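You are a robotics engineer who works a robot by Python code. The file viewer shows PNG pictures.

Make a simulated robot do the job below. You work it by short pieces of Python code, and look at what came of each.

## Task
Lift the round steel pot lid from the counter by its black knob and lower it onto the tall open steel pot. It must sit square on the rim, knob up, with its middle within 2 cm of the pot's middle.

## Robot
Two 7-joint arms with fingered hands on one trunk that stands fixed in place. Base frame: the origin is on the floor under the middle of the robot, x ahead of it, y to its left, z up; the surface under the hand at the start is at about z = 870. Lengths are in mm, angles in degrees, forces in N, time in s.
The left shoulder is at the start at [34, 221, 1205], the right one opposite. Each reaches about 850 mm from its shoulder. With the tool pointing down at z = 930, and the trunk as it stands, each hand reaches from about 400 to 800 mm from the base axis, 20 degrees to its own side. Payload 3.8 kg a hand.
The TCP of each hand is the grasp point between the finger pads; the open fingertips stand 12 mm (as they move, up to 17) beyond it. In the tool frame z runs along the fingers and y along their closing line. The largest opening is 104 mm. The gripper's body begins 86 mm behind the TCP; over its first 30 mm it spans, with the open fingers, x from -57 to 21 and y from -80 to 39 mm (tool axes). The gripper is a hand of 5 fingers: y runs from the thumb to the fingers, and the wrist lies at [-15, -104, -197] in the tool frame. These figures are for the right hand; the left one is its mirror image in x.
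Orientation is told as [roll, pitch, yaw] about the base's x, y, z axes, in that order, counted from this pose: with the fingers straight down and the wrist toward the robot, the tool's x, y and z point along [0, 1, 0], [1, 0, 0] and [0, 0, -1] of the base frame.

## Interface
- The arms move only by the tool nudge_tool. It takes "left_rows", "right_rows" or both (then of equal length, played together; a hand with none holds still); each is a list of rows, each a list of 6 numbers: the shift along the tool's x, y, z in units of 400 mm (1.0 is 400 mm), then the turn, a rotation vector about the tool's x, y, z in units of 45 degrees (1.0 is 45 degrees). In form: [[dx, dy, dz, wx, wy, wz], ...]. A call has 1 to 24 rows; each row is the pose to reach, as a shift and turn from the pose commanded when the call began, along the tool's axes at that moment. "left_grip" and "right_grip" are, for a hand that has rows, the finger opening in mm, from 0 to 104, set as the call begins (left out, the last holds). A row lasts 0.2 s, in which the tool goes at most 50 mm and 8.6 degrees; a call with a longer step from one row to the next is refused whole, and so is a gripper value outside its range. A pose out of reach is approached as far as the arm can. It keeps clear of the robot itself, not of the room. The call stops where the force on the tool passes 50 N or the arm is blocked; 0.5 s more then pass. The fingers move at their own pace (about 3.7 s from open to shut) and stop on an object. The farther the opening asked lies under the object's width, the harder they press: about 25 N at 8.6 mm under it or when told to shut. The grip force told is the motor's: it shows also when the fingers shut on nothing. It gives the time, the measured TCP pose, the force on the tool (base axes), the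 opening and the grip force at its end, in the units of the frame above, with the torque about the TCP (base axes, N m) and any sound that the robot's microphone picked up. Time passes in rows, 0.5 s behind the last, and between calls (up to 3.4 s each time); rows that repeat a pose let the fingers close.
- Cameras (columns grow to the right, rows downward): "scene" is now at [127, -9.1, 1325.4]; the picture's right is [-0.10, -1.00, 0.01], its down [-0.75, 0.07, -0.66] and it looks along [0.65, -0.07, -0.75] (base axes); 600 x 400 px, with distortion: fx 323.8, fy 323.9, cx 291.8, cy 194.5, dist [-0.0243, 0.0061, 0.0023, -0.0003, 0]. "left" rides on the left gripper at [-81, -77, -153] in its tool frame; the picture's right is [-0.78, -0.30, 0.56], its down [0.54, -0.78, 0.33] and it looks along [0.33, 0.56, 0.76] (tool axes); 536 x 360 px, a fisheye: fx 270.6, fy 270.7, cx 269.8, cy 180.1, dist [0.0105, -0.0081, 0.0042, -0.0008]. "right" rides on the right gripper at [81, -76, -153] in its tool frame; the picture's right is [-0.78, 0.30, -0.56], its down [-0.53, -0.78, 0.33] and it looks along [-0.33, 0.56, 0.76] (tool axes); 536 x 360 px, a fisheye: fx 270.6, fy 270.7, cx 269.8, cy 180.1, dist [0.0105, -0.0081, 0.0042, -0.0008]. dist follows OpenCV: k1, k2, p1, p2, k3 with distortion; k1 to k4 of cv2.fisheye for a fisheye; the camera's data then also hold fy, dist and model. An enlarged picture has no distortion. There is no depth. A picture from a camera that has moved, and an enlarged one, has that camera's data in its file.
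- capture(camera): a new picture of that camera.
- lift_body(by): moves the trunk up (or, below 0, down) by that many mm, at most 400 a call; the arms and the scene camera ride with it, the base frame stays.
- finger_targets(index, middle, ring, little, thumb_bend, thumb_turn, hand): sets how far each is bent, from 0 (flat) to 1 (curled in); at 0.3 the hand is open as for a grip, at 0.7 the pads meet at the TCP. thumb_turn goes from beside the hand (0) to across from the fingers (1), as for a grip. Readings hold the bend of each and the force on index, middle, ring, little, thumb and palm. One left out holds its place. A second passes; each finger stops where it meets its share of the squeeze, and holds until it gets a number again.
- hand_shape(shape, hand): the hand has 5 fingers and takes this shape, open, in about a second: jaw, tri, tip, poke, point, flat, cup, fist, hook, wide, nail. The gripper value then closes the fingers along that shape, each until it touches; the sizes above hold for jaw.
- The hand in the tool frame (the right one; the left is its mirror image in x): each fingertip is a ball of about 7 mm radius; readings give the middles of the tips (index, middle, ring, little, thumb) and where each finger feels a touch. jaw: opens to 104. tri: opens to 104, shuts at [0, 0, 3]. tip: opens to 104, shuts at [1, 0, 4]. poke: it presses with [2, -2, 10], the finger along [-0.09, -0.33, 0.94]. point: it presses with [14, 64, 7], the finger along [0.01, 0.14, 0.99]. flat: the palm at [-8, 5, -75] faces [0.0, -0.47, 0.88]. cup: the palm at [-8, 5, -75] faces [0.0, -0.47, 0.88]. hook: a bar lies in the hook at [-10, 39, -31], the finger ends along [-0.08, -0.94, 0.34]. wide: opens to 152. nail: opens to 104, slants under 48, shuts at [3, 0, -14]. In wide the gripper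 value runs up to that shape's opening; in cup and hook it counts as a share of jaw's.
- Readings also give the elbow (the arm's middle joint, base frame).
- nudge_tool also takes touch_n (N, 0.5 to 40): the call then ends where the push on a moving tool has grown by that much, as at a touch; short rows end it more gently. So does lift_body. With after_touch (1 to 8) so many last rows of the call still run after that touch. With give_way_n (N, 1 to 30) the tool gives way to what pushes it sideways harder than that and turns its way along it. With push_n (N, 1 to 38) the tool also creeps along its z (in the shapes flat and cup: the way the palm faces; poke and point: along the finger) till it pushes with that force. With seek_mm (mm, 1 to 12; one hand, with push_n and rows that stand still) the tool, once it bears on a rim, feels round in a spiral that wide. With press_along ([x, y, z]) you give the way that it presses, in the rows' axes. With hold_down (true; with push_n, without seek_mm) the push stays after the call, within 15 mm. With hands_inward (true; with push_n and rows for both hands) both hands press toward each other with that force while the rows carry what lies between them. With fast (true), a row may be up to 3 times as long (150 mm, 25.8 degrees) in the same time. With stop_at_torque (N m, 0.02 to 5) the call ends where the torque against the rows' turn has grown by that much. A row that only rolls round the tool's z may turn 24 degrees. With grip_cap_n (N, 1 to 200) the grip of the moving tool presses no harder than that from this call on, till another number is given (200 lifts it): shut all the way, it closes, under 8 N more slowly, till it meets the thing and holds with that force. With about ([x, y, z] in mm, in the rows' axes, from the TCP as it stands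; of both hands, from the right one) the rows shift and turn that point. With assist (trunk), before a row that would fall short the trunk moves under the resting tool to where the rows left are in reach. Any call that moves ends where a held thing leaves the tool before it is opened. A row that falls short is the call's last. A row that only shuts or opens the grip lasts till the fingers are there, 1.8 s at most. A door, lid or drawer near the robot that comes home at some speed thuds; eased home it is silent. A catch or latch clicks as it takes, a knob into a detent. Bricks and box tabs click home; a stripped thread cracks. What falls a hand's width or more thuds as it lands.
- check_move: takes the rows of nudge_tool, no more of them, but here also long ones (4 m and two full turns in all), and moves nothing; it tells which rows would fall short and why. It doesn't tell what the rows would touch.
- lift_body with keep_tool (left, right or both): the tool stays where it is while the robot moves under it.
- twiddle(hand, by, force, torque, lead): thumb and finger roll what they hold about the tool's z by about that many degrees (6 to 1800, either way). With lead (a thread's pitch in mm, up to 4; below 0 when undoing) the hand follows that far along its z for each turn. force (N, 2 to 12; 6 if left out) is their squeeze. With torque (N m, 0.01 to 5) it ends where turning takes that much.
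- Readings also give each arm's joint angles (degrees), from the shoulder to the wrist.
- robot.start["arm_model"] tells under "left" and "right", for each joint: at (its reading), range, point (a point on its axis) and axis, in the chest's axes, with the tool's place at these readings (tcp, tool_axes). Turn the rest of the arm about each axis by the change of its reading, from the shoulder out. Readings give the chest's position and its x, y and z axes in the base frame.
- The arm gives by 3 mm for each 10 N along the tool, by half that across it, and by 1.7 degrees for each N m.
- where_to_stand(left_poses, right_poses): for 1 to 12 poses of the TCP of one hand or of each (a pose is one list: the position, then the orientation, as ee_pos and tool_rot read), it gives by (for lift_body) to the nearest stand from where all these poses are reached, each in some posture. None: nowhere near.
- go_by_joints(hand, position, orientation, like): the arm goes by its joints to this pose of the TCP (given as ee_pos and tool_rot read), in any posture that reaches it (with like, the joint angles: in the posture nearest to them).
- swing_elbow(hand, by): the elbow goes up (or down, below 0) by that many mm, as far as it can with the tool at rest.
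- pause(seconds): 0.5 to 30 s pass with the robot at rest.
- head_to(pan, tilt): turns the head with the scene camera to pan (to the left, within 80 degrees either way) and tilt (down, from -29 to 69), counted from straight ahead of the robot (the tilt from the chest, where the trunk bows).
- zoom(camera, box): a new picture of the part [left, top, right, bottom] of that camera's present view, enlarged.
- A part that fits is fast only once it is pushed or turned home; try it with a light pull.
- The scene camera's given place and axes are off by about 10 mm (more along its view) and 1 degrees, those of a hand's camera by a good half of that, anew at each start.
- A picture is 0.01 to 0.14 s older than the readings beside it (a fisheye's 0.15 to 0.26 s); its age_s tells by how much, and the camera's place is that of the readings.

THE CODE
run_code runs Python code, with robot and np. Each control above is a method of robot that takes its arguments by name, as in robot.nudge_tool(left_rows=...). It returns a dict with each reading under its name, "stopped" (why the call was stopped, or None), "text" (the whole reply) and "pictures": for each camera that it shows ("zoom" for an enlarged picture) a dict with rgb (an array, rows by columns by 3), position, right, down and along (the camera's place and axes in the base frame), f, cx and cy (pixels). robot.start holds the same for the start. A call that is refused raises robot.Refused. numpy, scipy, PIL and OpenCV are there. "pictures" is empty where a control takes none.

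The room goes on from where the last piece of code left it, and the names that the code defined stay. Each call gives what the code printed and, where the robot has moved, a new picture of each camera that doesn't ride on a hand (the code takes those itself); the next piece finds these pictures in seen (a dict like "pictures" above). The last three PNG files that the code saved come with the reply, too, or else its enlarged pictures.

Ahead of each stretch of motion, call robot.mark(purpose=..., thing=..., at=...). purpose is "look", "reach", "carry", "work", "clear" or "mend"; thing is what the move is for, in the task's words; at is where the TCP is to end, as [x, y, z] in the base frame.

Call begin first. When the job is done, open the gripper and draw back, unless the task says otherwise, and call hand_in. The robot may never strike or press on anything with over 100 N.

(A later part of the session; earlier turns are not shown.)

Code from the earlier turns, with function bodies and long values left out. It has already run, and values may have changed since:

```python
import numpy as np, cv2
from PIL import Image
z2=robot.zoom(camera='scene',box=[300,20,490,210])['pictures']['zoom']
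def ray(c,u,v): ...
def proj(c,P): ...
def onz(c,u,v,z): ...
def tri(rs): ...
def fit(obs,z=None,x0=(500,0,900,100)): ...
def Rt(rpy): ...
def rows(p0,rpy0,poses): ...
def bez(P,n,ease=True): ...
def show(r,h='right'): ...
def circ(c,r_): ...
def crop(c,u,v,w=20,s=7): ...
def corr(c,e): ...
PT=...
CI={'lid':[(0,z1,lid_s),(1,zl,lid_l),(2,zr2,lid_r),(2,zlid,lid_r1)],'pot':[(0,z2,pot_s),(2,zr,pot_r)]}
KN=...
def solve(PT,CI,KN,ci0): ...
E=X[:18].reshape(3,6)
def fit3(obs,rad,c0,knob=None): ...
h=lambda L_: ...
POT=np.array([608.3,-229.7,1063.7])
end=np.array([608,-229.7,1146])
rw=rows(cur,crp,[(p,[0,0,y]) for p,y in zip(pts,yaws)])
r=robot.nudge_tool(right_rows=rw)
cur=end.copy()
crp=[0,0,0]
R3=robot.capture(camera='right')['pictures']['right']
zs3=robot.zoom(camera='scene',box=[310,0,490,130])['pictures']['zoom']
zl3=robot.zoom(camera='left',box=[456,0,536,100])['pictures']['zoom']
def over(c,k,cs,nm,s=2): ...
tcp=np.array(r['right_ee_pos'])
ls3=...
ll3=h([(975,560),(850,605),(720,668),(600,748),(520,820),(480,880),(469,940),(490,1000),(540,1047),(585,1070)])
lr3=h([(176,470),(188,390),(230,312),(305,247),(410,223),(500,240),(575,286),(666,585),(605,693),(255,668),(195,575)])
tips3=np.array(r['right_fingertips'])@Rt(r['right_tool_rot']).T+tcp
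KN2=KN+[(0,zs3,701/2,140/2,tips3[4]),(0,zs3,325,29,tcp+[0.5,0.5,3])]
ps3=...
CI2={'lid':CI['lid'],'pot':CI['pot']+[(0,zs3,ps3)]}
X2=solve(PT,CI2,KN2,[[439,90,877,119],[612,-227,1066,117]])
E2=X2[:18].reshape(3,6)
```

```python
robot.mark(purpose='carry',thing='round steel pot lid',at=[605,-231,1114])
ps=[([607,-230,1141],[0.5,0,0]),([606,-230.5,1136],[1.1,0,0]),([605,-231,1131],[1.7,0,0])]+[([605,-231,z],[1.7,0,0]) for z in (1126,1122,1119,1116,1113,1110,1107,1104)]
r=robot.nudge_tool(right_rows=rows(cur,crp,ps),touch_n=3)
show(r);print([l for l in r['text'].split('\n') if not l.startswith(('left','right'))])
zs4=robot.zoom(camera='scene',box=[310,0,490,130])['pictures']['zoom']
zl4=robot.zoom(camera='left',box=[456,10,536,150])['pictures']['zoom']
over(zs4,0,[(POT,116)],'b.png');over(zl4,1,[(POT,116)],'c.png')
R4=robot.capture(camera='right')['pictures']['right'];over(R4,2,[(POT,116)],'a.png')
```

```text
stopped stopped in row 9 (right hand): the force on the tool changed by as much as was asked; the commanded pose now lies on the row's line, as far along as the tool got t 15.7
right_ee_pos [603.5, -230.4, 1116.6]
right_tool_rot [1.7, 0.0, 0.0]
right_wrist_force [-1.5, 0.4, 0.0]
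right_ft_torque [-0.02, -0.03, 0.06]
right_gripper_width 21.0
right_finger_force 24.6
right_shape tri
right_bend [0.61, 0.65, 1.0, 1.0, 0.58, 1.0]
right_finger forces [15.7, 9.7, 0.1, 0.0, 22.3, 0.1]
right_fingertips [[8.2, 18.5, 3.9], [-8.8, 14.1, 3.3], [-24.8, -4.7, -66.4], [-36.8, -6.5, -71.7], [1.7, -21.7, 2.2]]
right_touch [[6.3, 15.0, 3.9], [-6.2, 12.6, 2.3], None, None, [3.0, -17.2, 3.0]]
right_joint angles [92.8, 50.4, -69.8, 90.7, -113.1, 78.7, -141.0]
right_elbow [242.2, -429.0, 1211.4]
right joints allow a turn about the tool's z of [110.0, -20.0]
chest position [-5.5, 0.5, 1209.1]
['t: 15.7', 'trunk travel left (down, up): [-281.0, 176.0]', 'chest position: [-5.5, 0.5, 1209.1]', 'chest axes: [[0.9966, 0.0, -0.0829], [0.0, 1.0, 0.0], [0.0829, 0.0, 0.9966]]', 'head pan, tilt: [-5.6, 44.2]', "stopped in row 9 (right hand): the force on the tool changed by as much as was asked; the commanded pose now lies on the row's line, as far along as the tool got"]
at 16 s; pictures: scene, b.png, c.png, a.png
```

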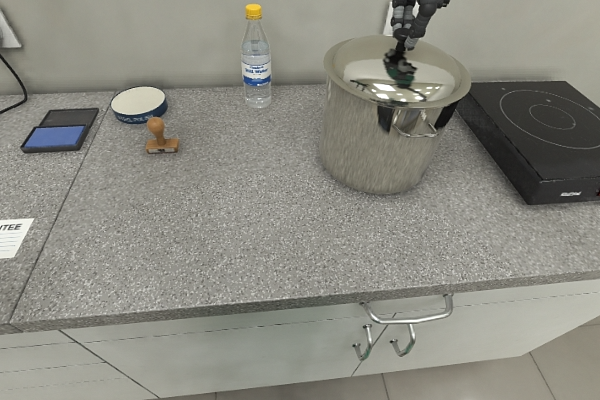

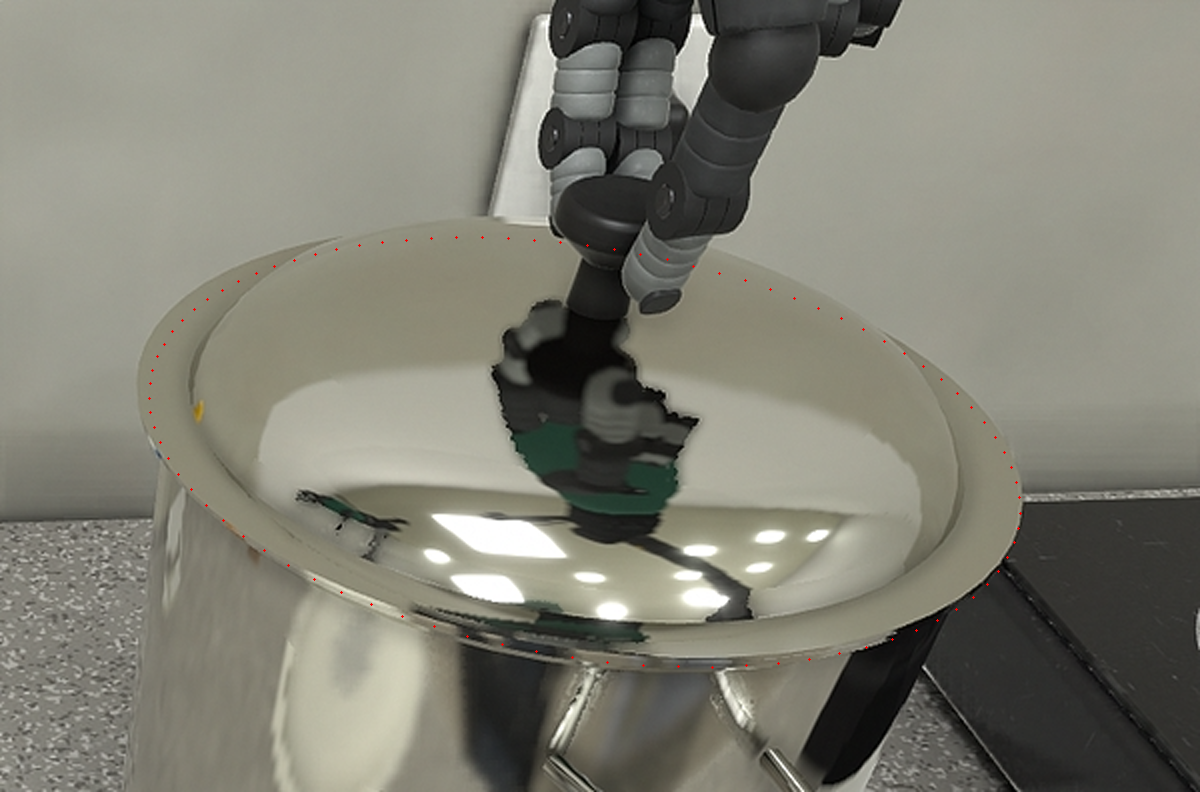

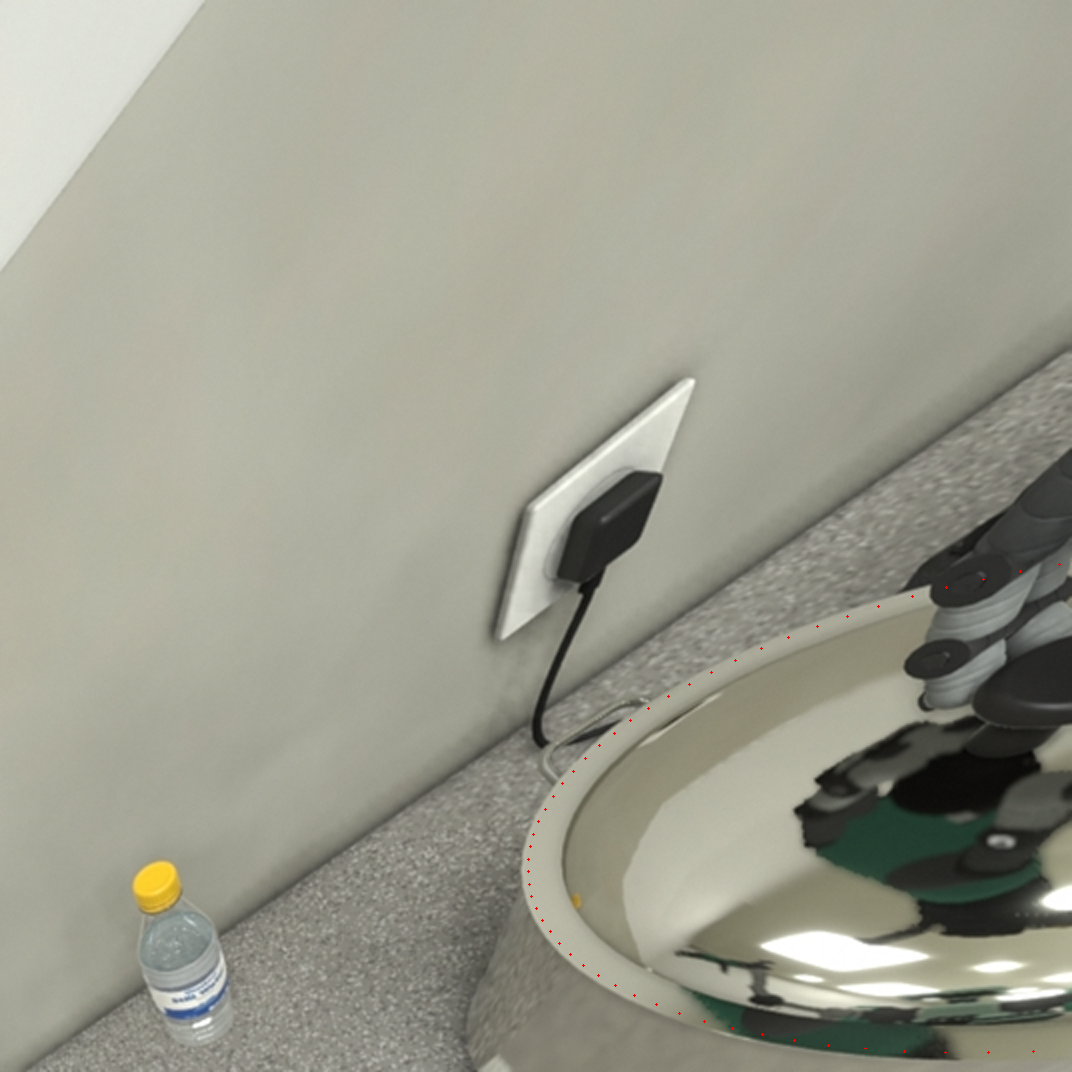

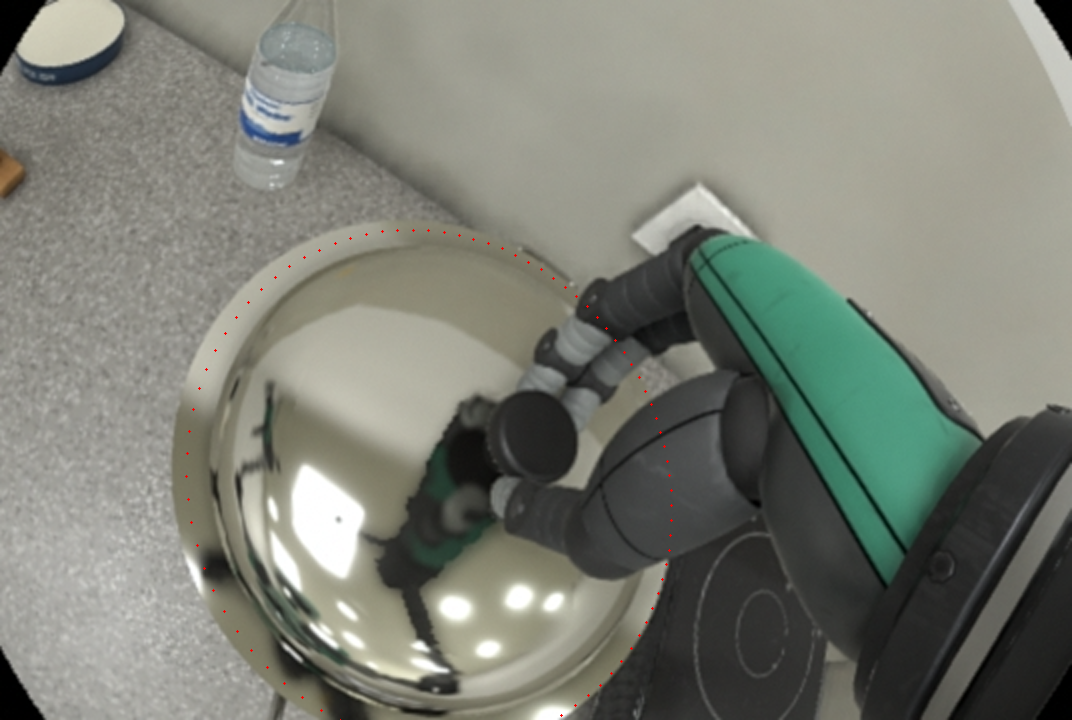

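```python
robot.mark(purpose='clear',thing='round steel pot lid',at=[540,-230,1235])
r=robot.nudge_tool(right_rows=[[0]*6],right_grip=56)
print(r['right_gripper_width'],r['right_finger forces'],r['right_wrist_force'])
if r['right_gripper_width']>42 and max(r['right_finger forces'])<1:
    cur=np.array(r['right_ee_pos']);crp=[1.7,0,0]
    pts,u=bez([cur,cur+[0,0,85],[540,-230,1235]],6)
    r=robot.nudge_tool(right_rows=rows(cur,crp,[(p,crp) for p in pts]),right_grip=90)
show(r);print([l for l in r['text'].split('\n') if not l.startswith(('left','right'))])
zs5=robot.zoom(camera='scene',box=[300,20,490,210])['pictures']['zoom']
Image.fromarray(np.hstack([z2['rgb'],zs5['rgb']])).save('a.png')
R5=robot.capture(camera='right')['pictures']['right'];over(R5,2,[(POT,116)],'b.png')
zs6=robot.zoom(camera='scene',box=[310,0,490,130])['pictures']['zoom'];over(zs6,0,[],'c.png')
```

```text
55.7 [0.0, 0.1, 0.0, 0.1, 0.0, 0.0] [-0.9, 0.7, -0.5]
stopped None t 19.2
right_ee_pos [541.5, -230.2, 1233.1]
right_tool_rot [1.7, 0.0, 0.0]
right_wrist_force [0.3, 0.1, 0.8]
right_ft_torque [0.0, 0.05, -0.01]
right_gripper_width 90.0
right_finger_force 0.0
right_shape tri
right_bend [0.35, 0.35, 0.95, 0.96, 0.36, 0.98]
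right_finger forces [0.0, 0.1, 0.1, 0.0, 0.1, 0.0]
right_fingertips [[9.6, 52.3, 4.6], [-8.7, 52.1, 4.1], [-24.5, -7.3, -56.1], [-37.0, -8.0, -62.6], [-0.4, -52.9, 3.5]]
right_joint angles [103.7, 52.0, -63.7, 95.5, -105.5, 94.1, -139.9]
right_elbow [229.2, -434.2, 1250.3]
right joints allow a turn about the tool's z of [110.0, -20.0]
chest position [-5.8, 0.4, 1209.1]
['t: 19.2', 'trunk travel left (down, up): [-281.0, 176.0]', 'chest position: [-5.8, 0.4, 1209.1]', 'chest axes: [[0.9966, 0.0, -0.0827], [0.0, 1.0, 0.0001], [0.0827, -0.0001, 0.9966]]', 'head pan, tilt: [-5.6, 44.2]']
at 19 s; pictures: scene, a.png, b.png, c.png
```

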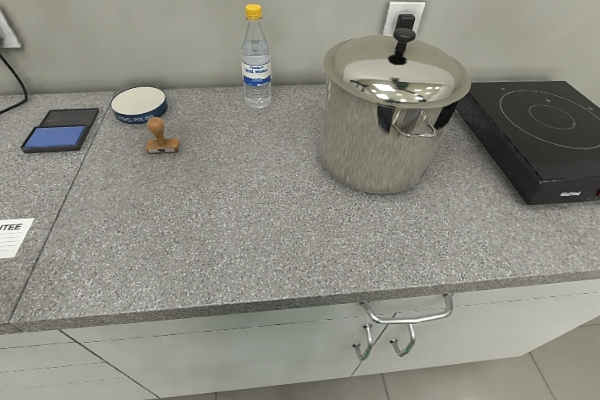

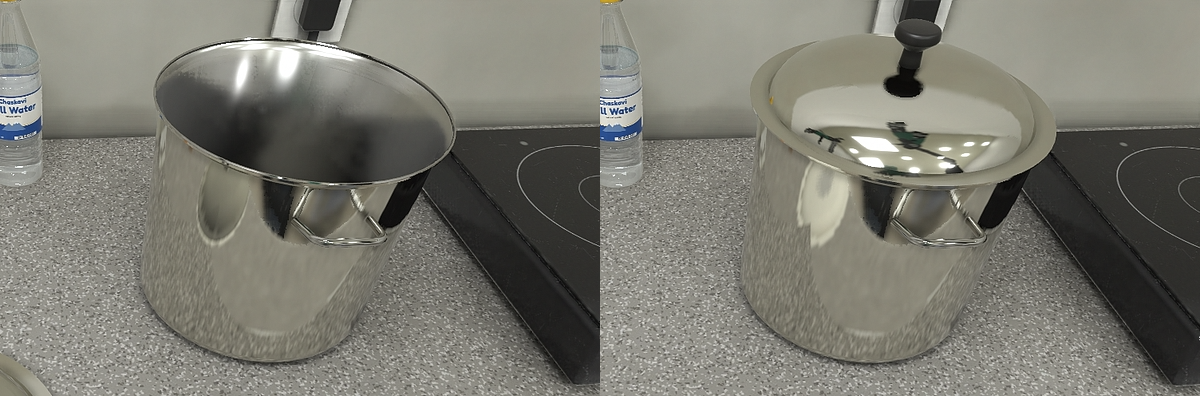

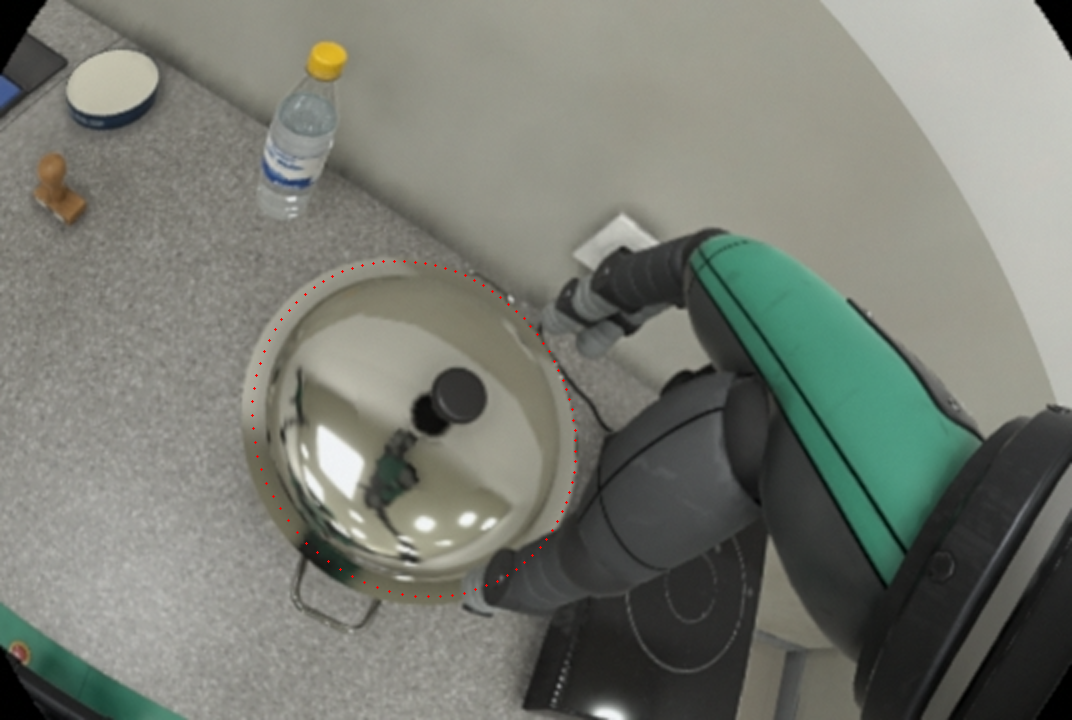

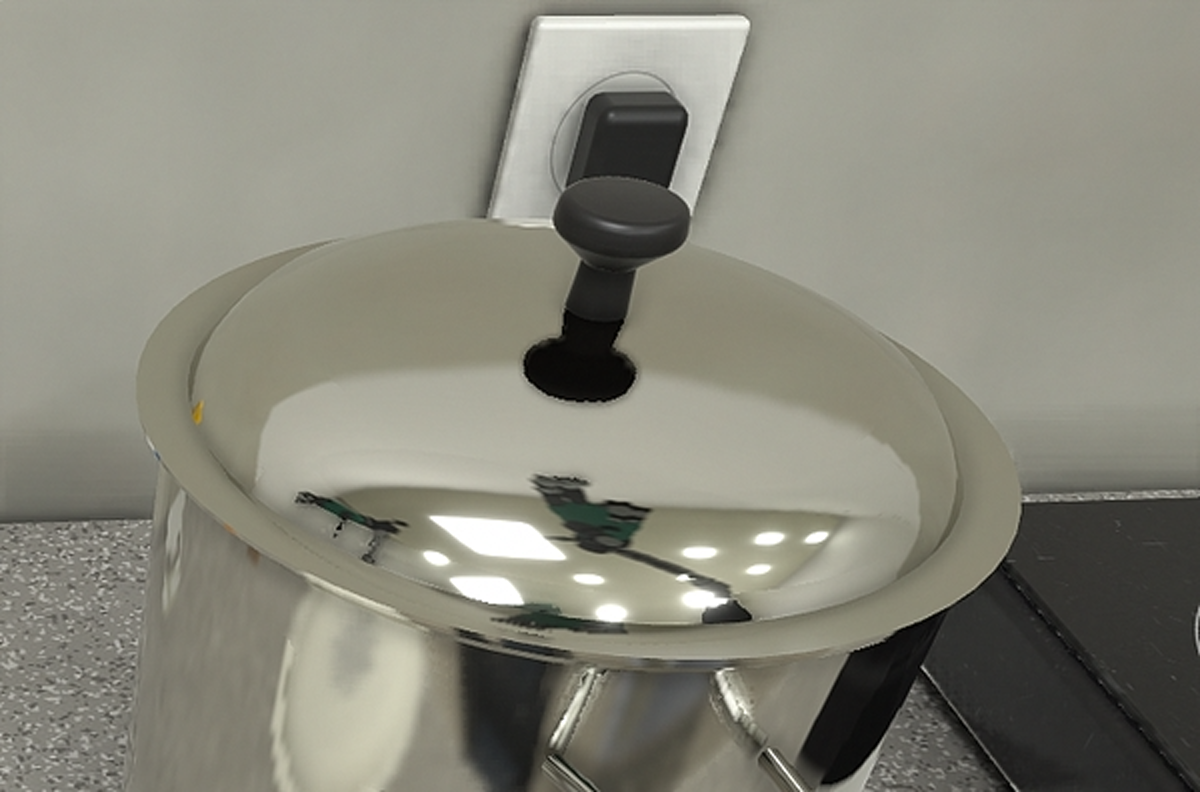

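```python
ls6=h([(335,239),(250,263),(180,303),(137,380),(160,458),(230,528),(340,592),(480,640),(620,661),(760,660),(890,637),(980,585),(1021,500),(995,425),(940,370)])
lr5=h([(242,410),(255,345),(300,287),(390,257),(470,273),(535,325),(579,440),(565,515),(420,603),(340,582),(270,505)])
print(fit3([(corr(zs6,E2[0]),ls6),(corr(R5,E2[2]),lr5)],118.6,[606,-230,1065],[(corr(zs6,E2[0]),311.5,100),(corr(R5,E2[2]),230.5,196)]),'pot',X2[-4:].round(1))
```

```text
(array([ 606.1, -228.3, 1065.6]), array([ 0.2, -0.1]), np.float64(1.22)) pot [ 608.2 -231.  1062.3  116.2]
at 19 s; pictures: none, as the robot has not moved
```

Request:
hand_in()

```text
Handed in.
```

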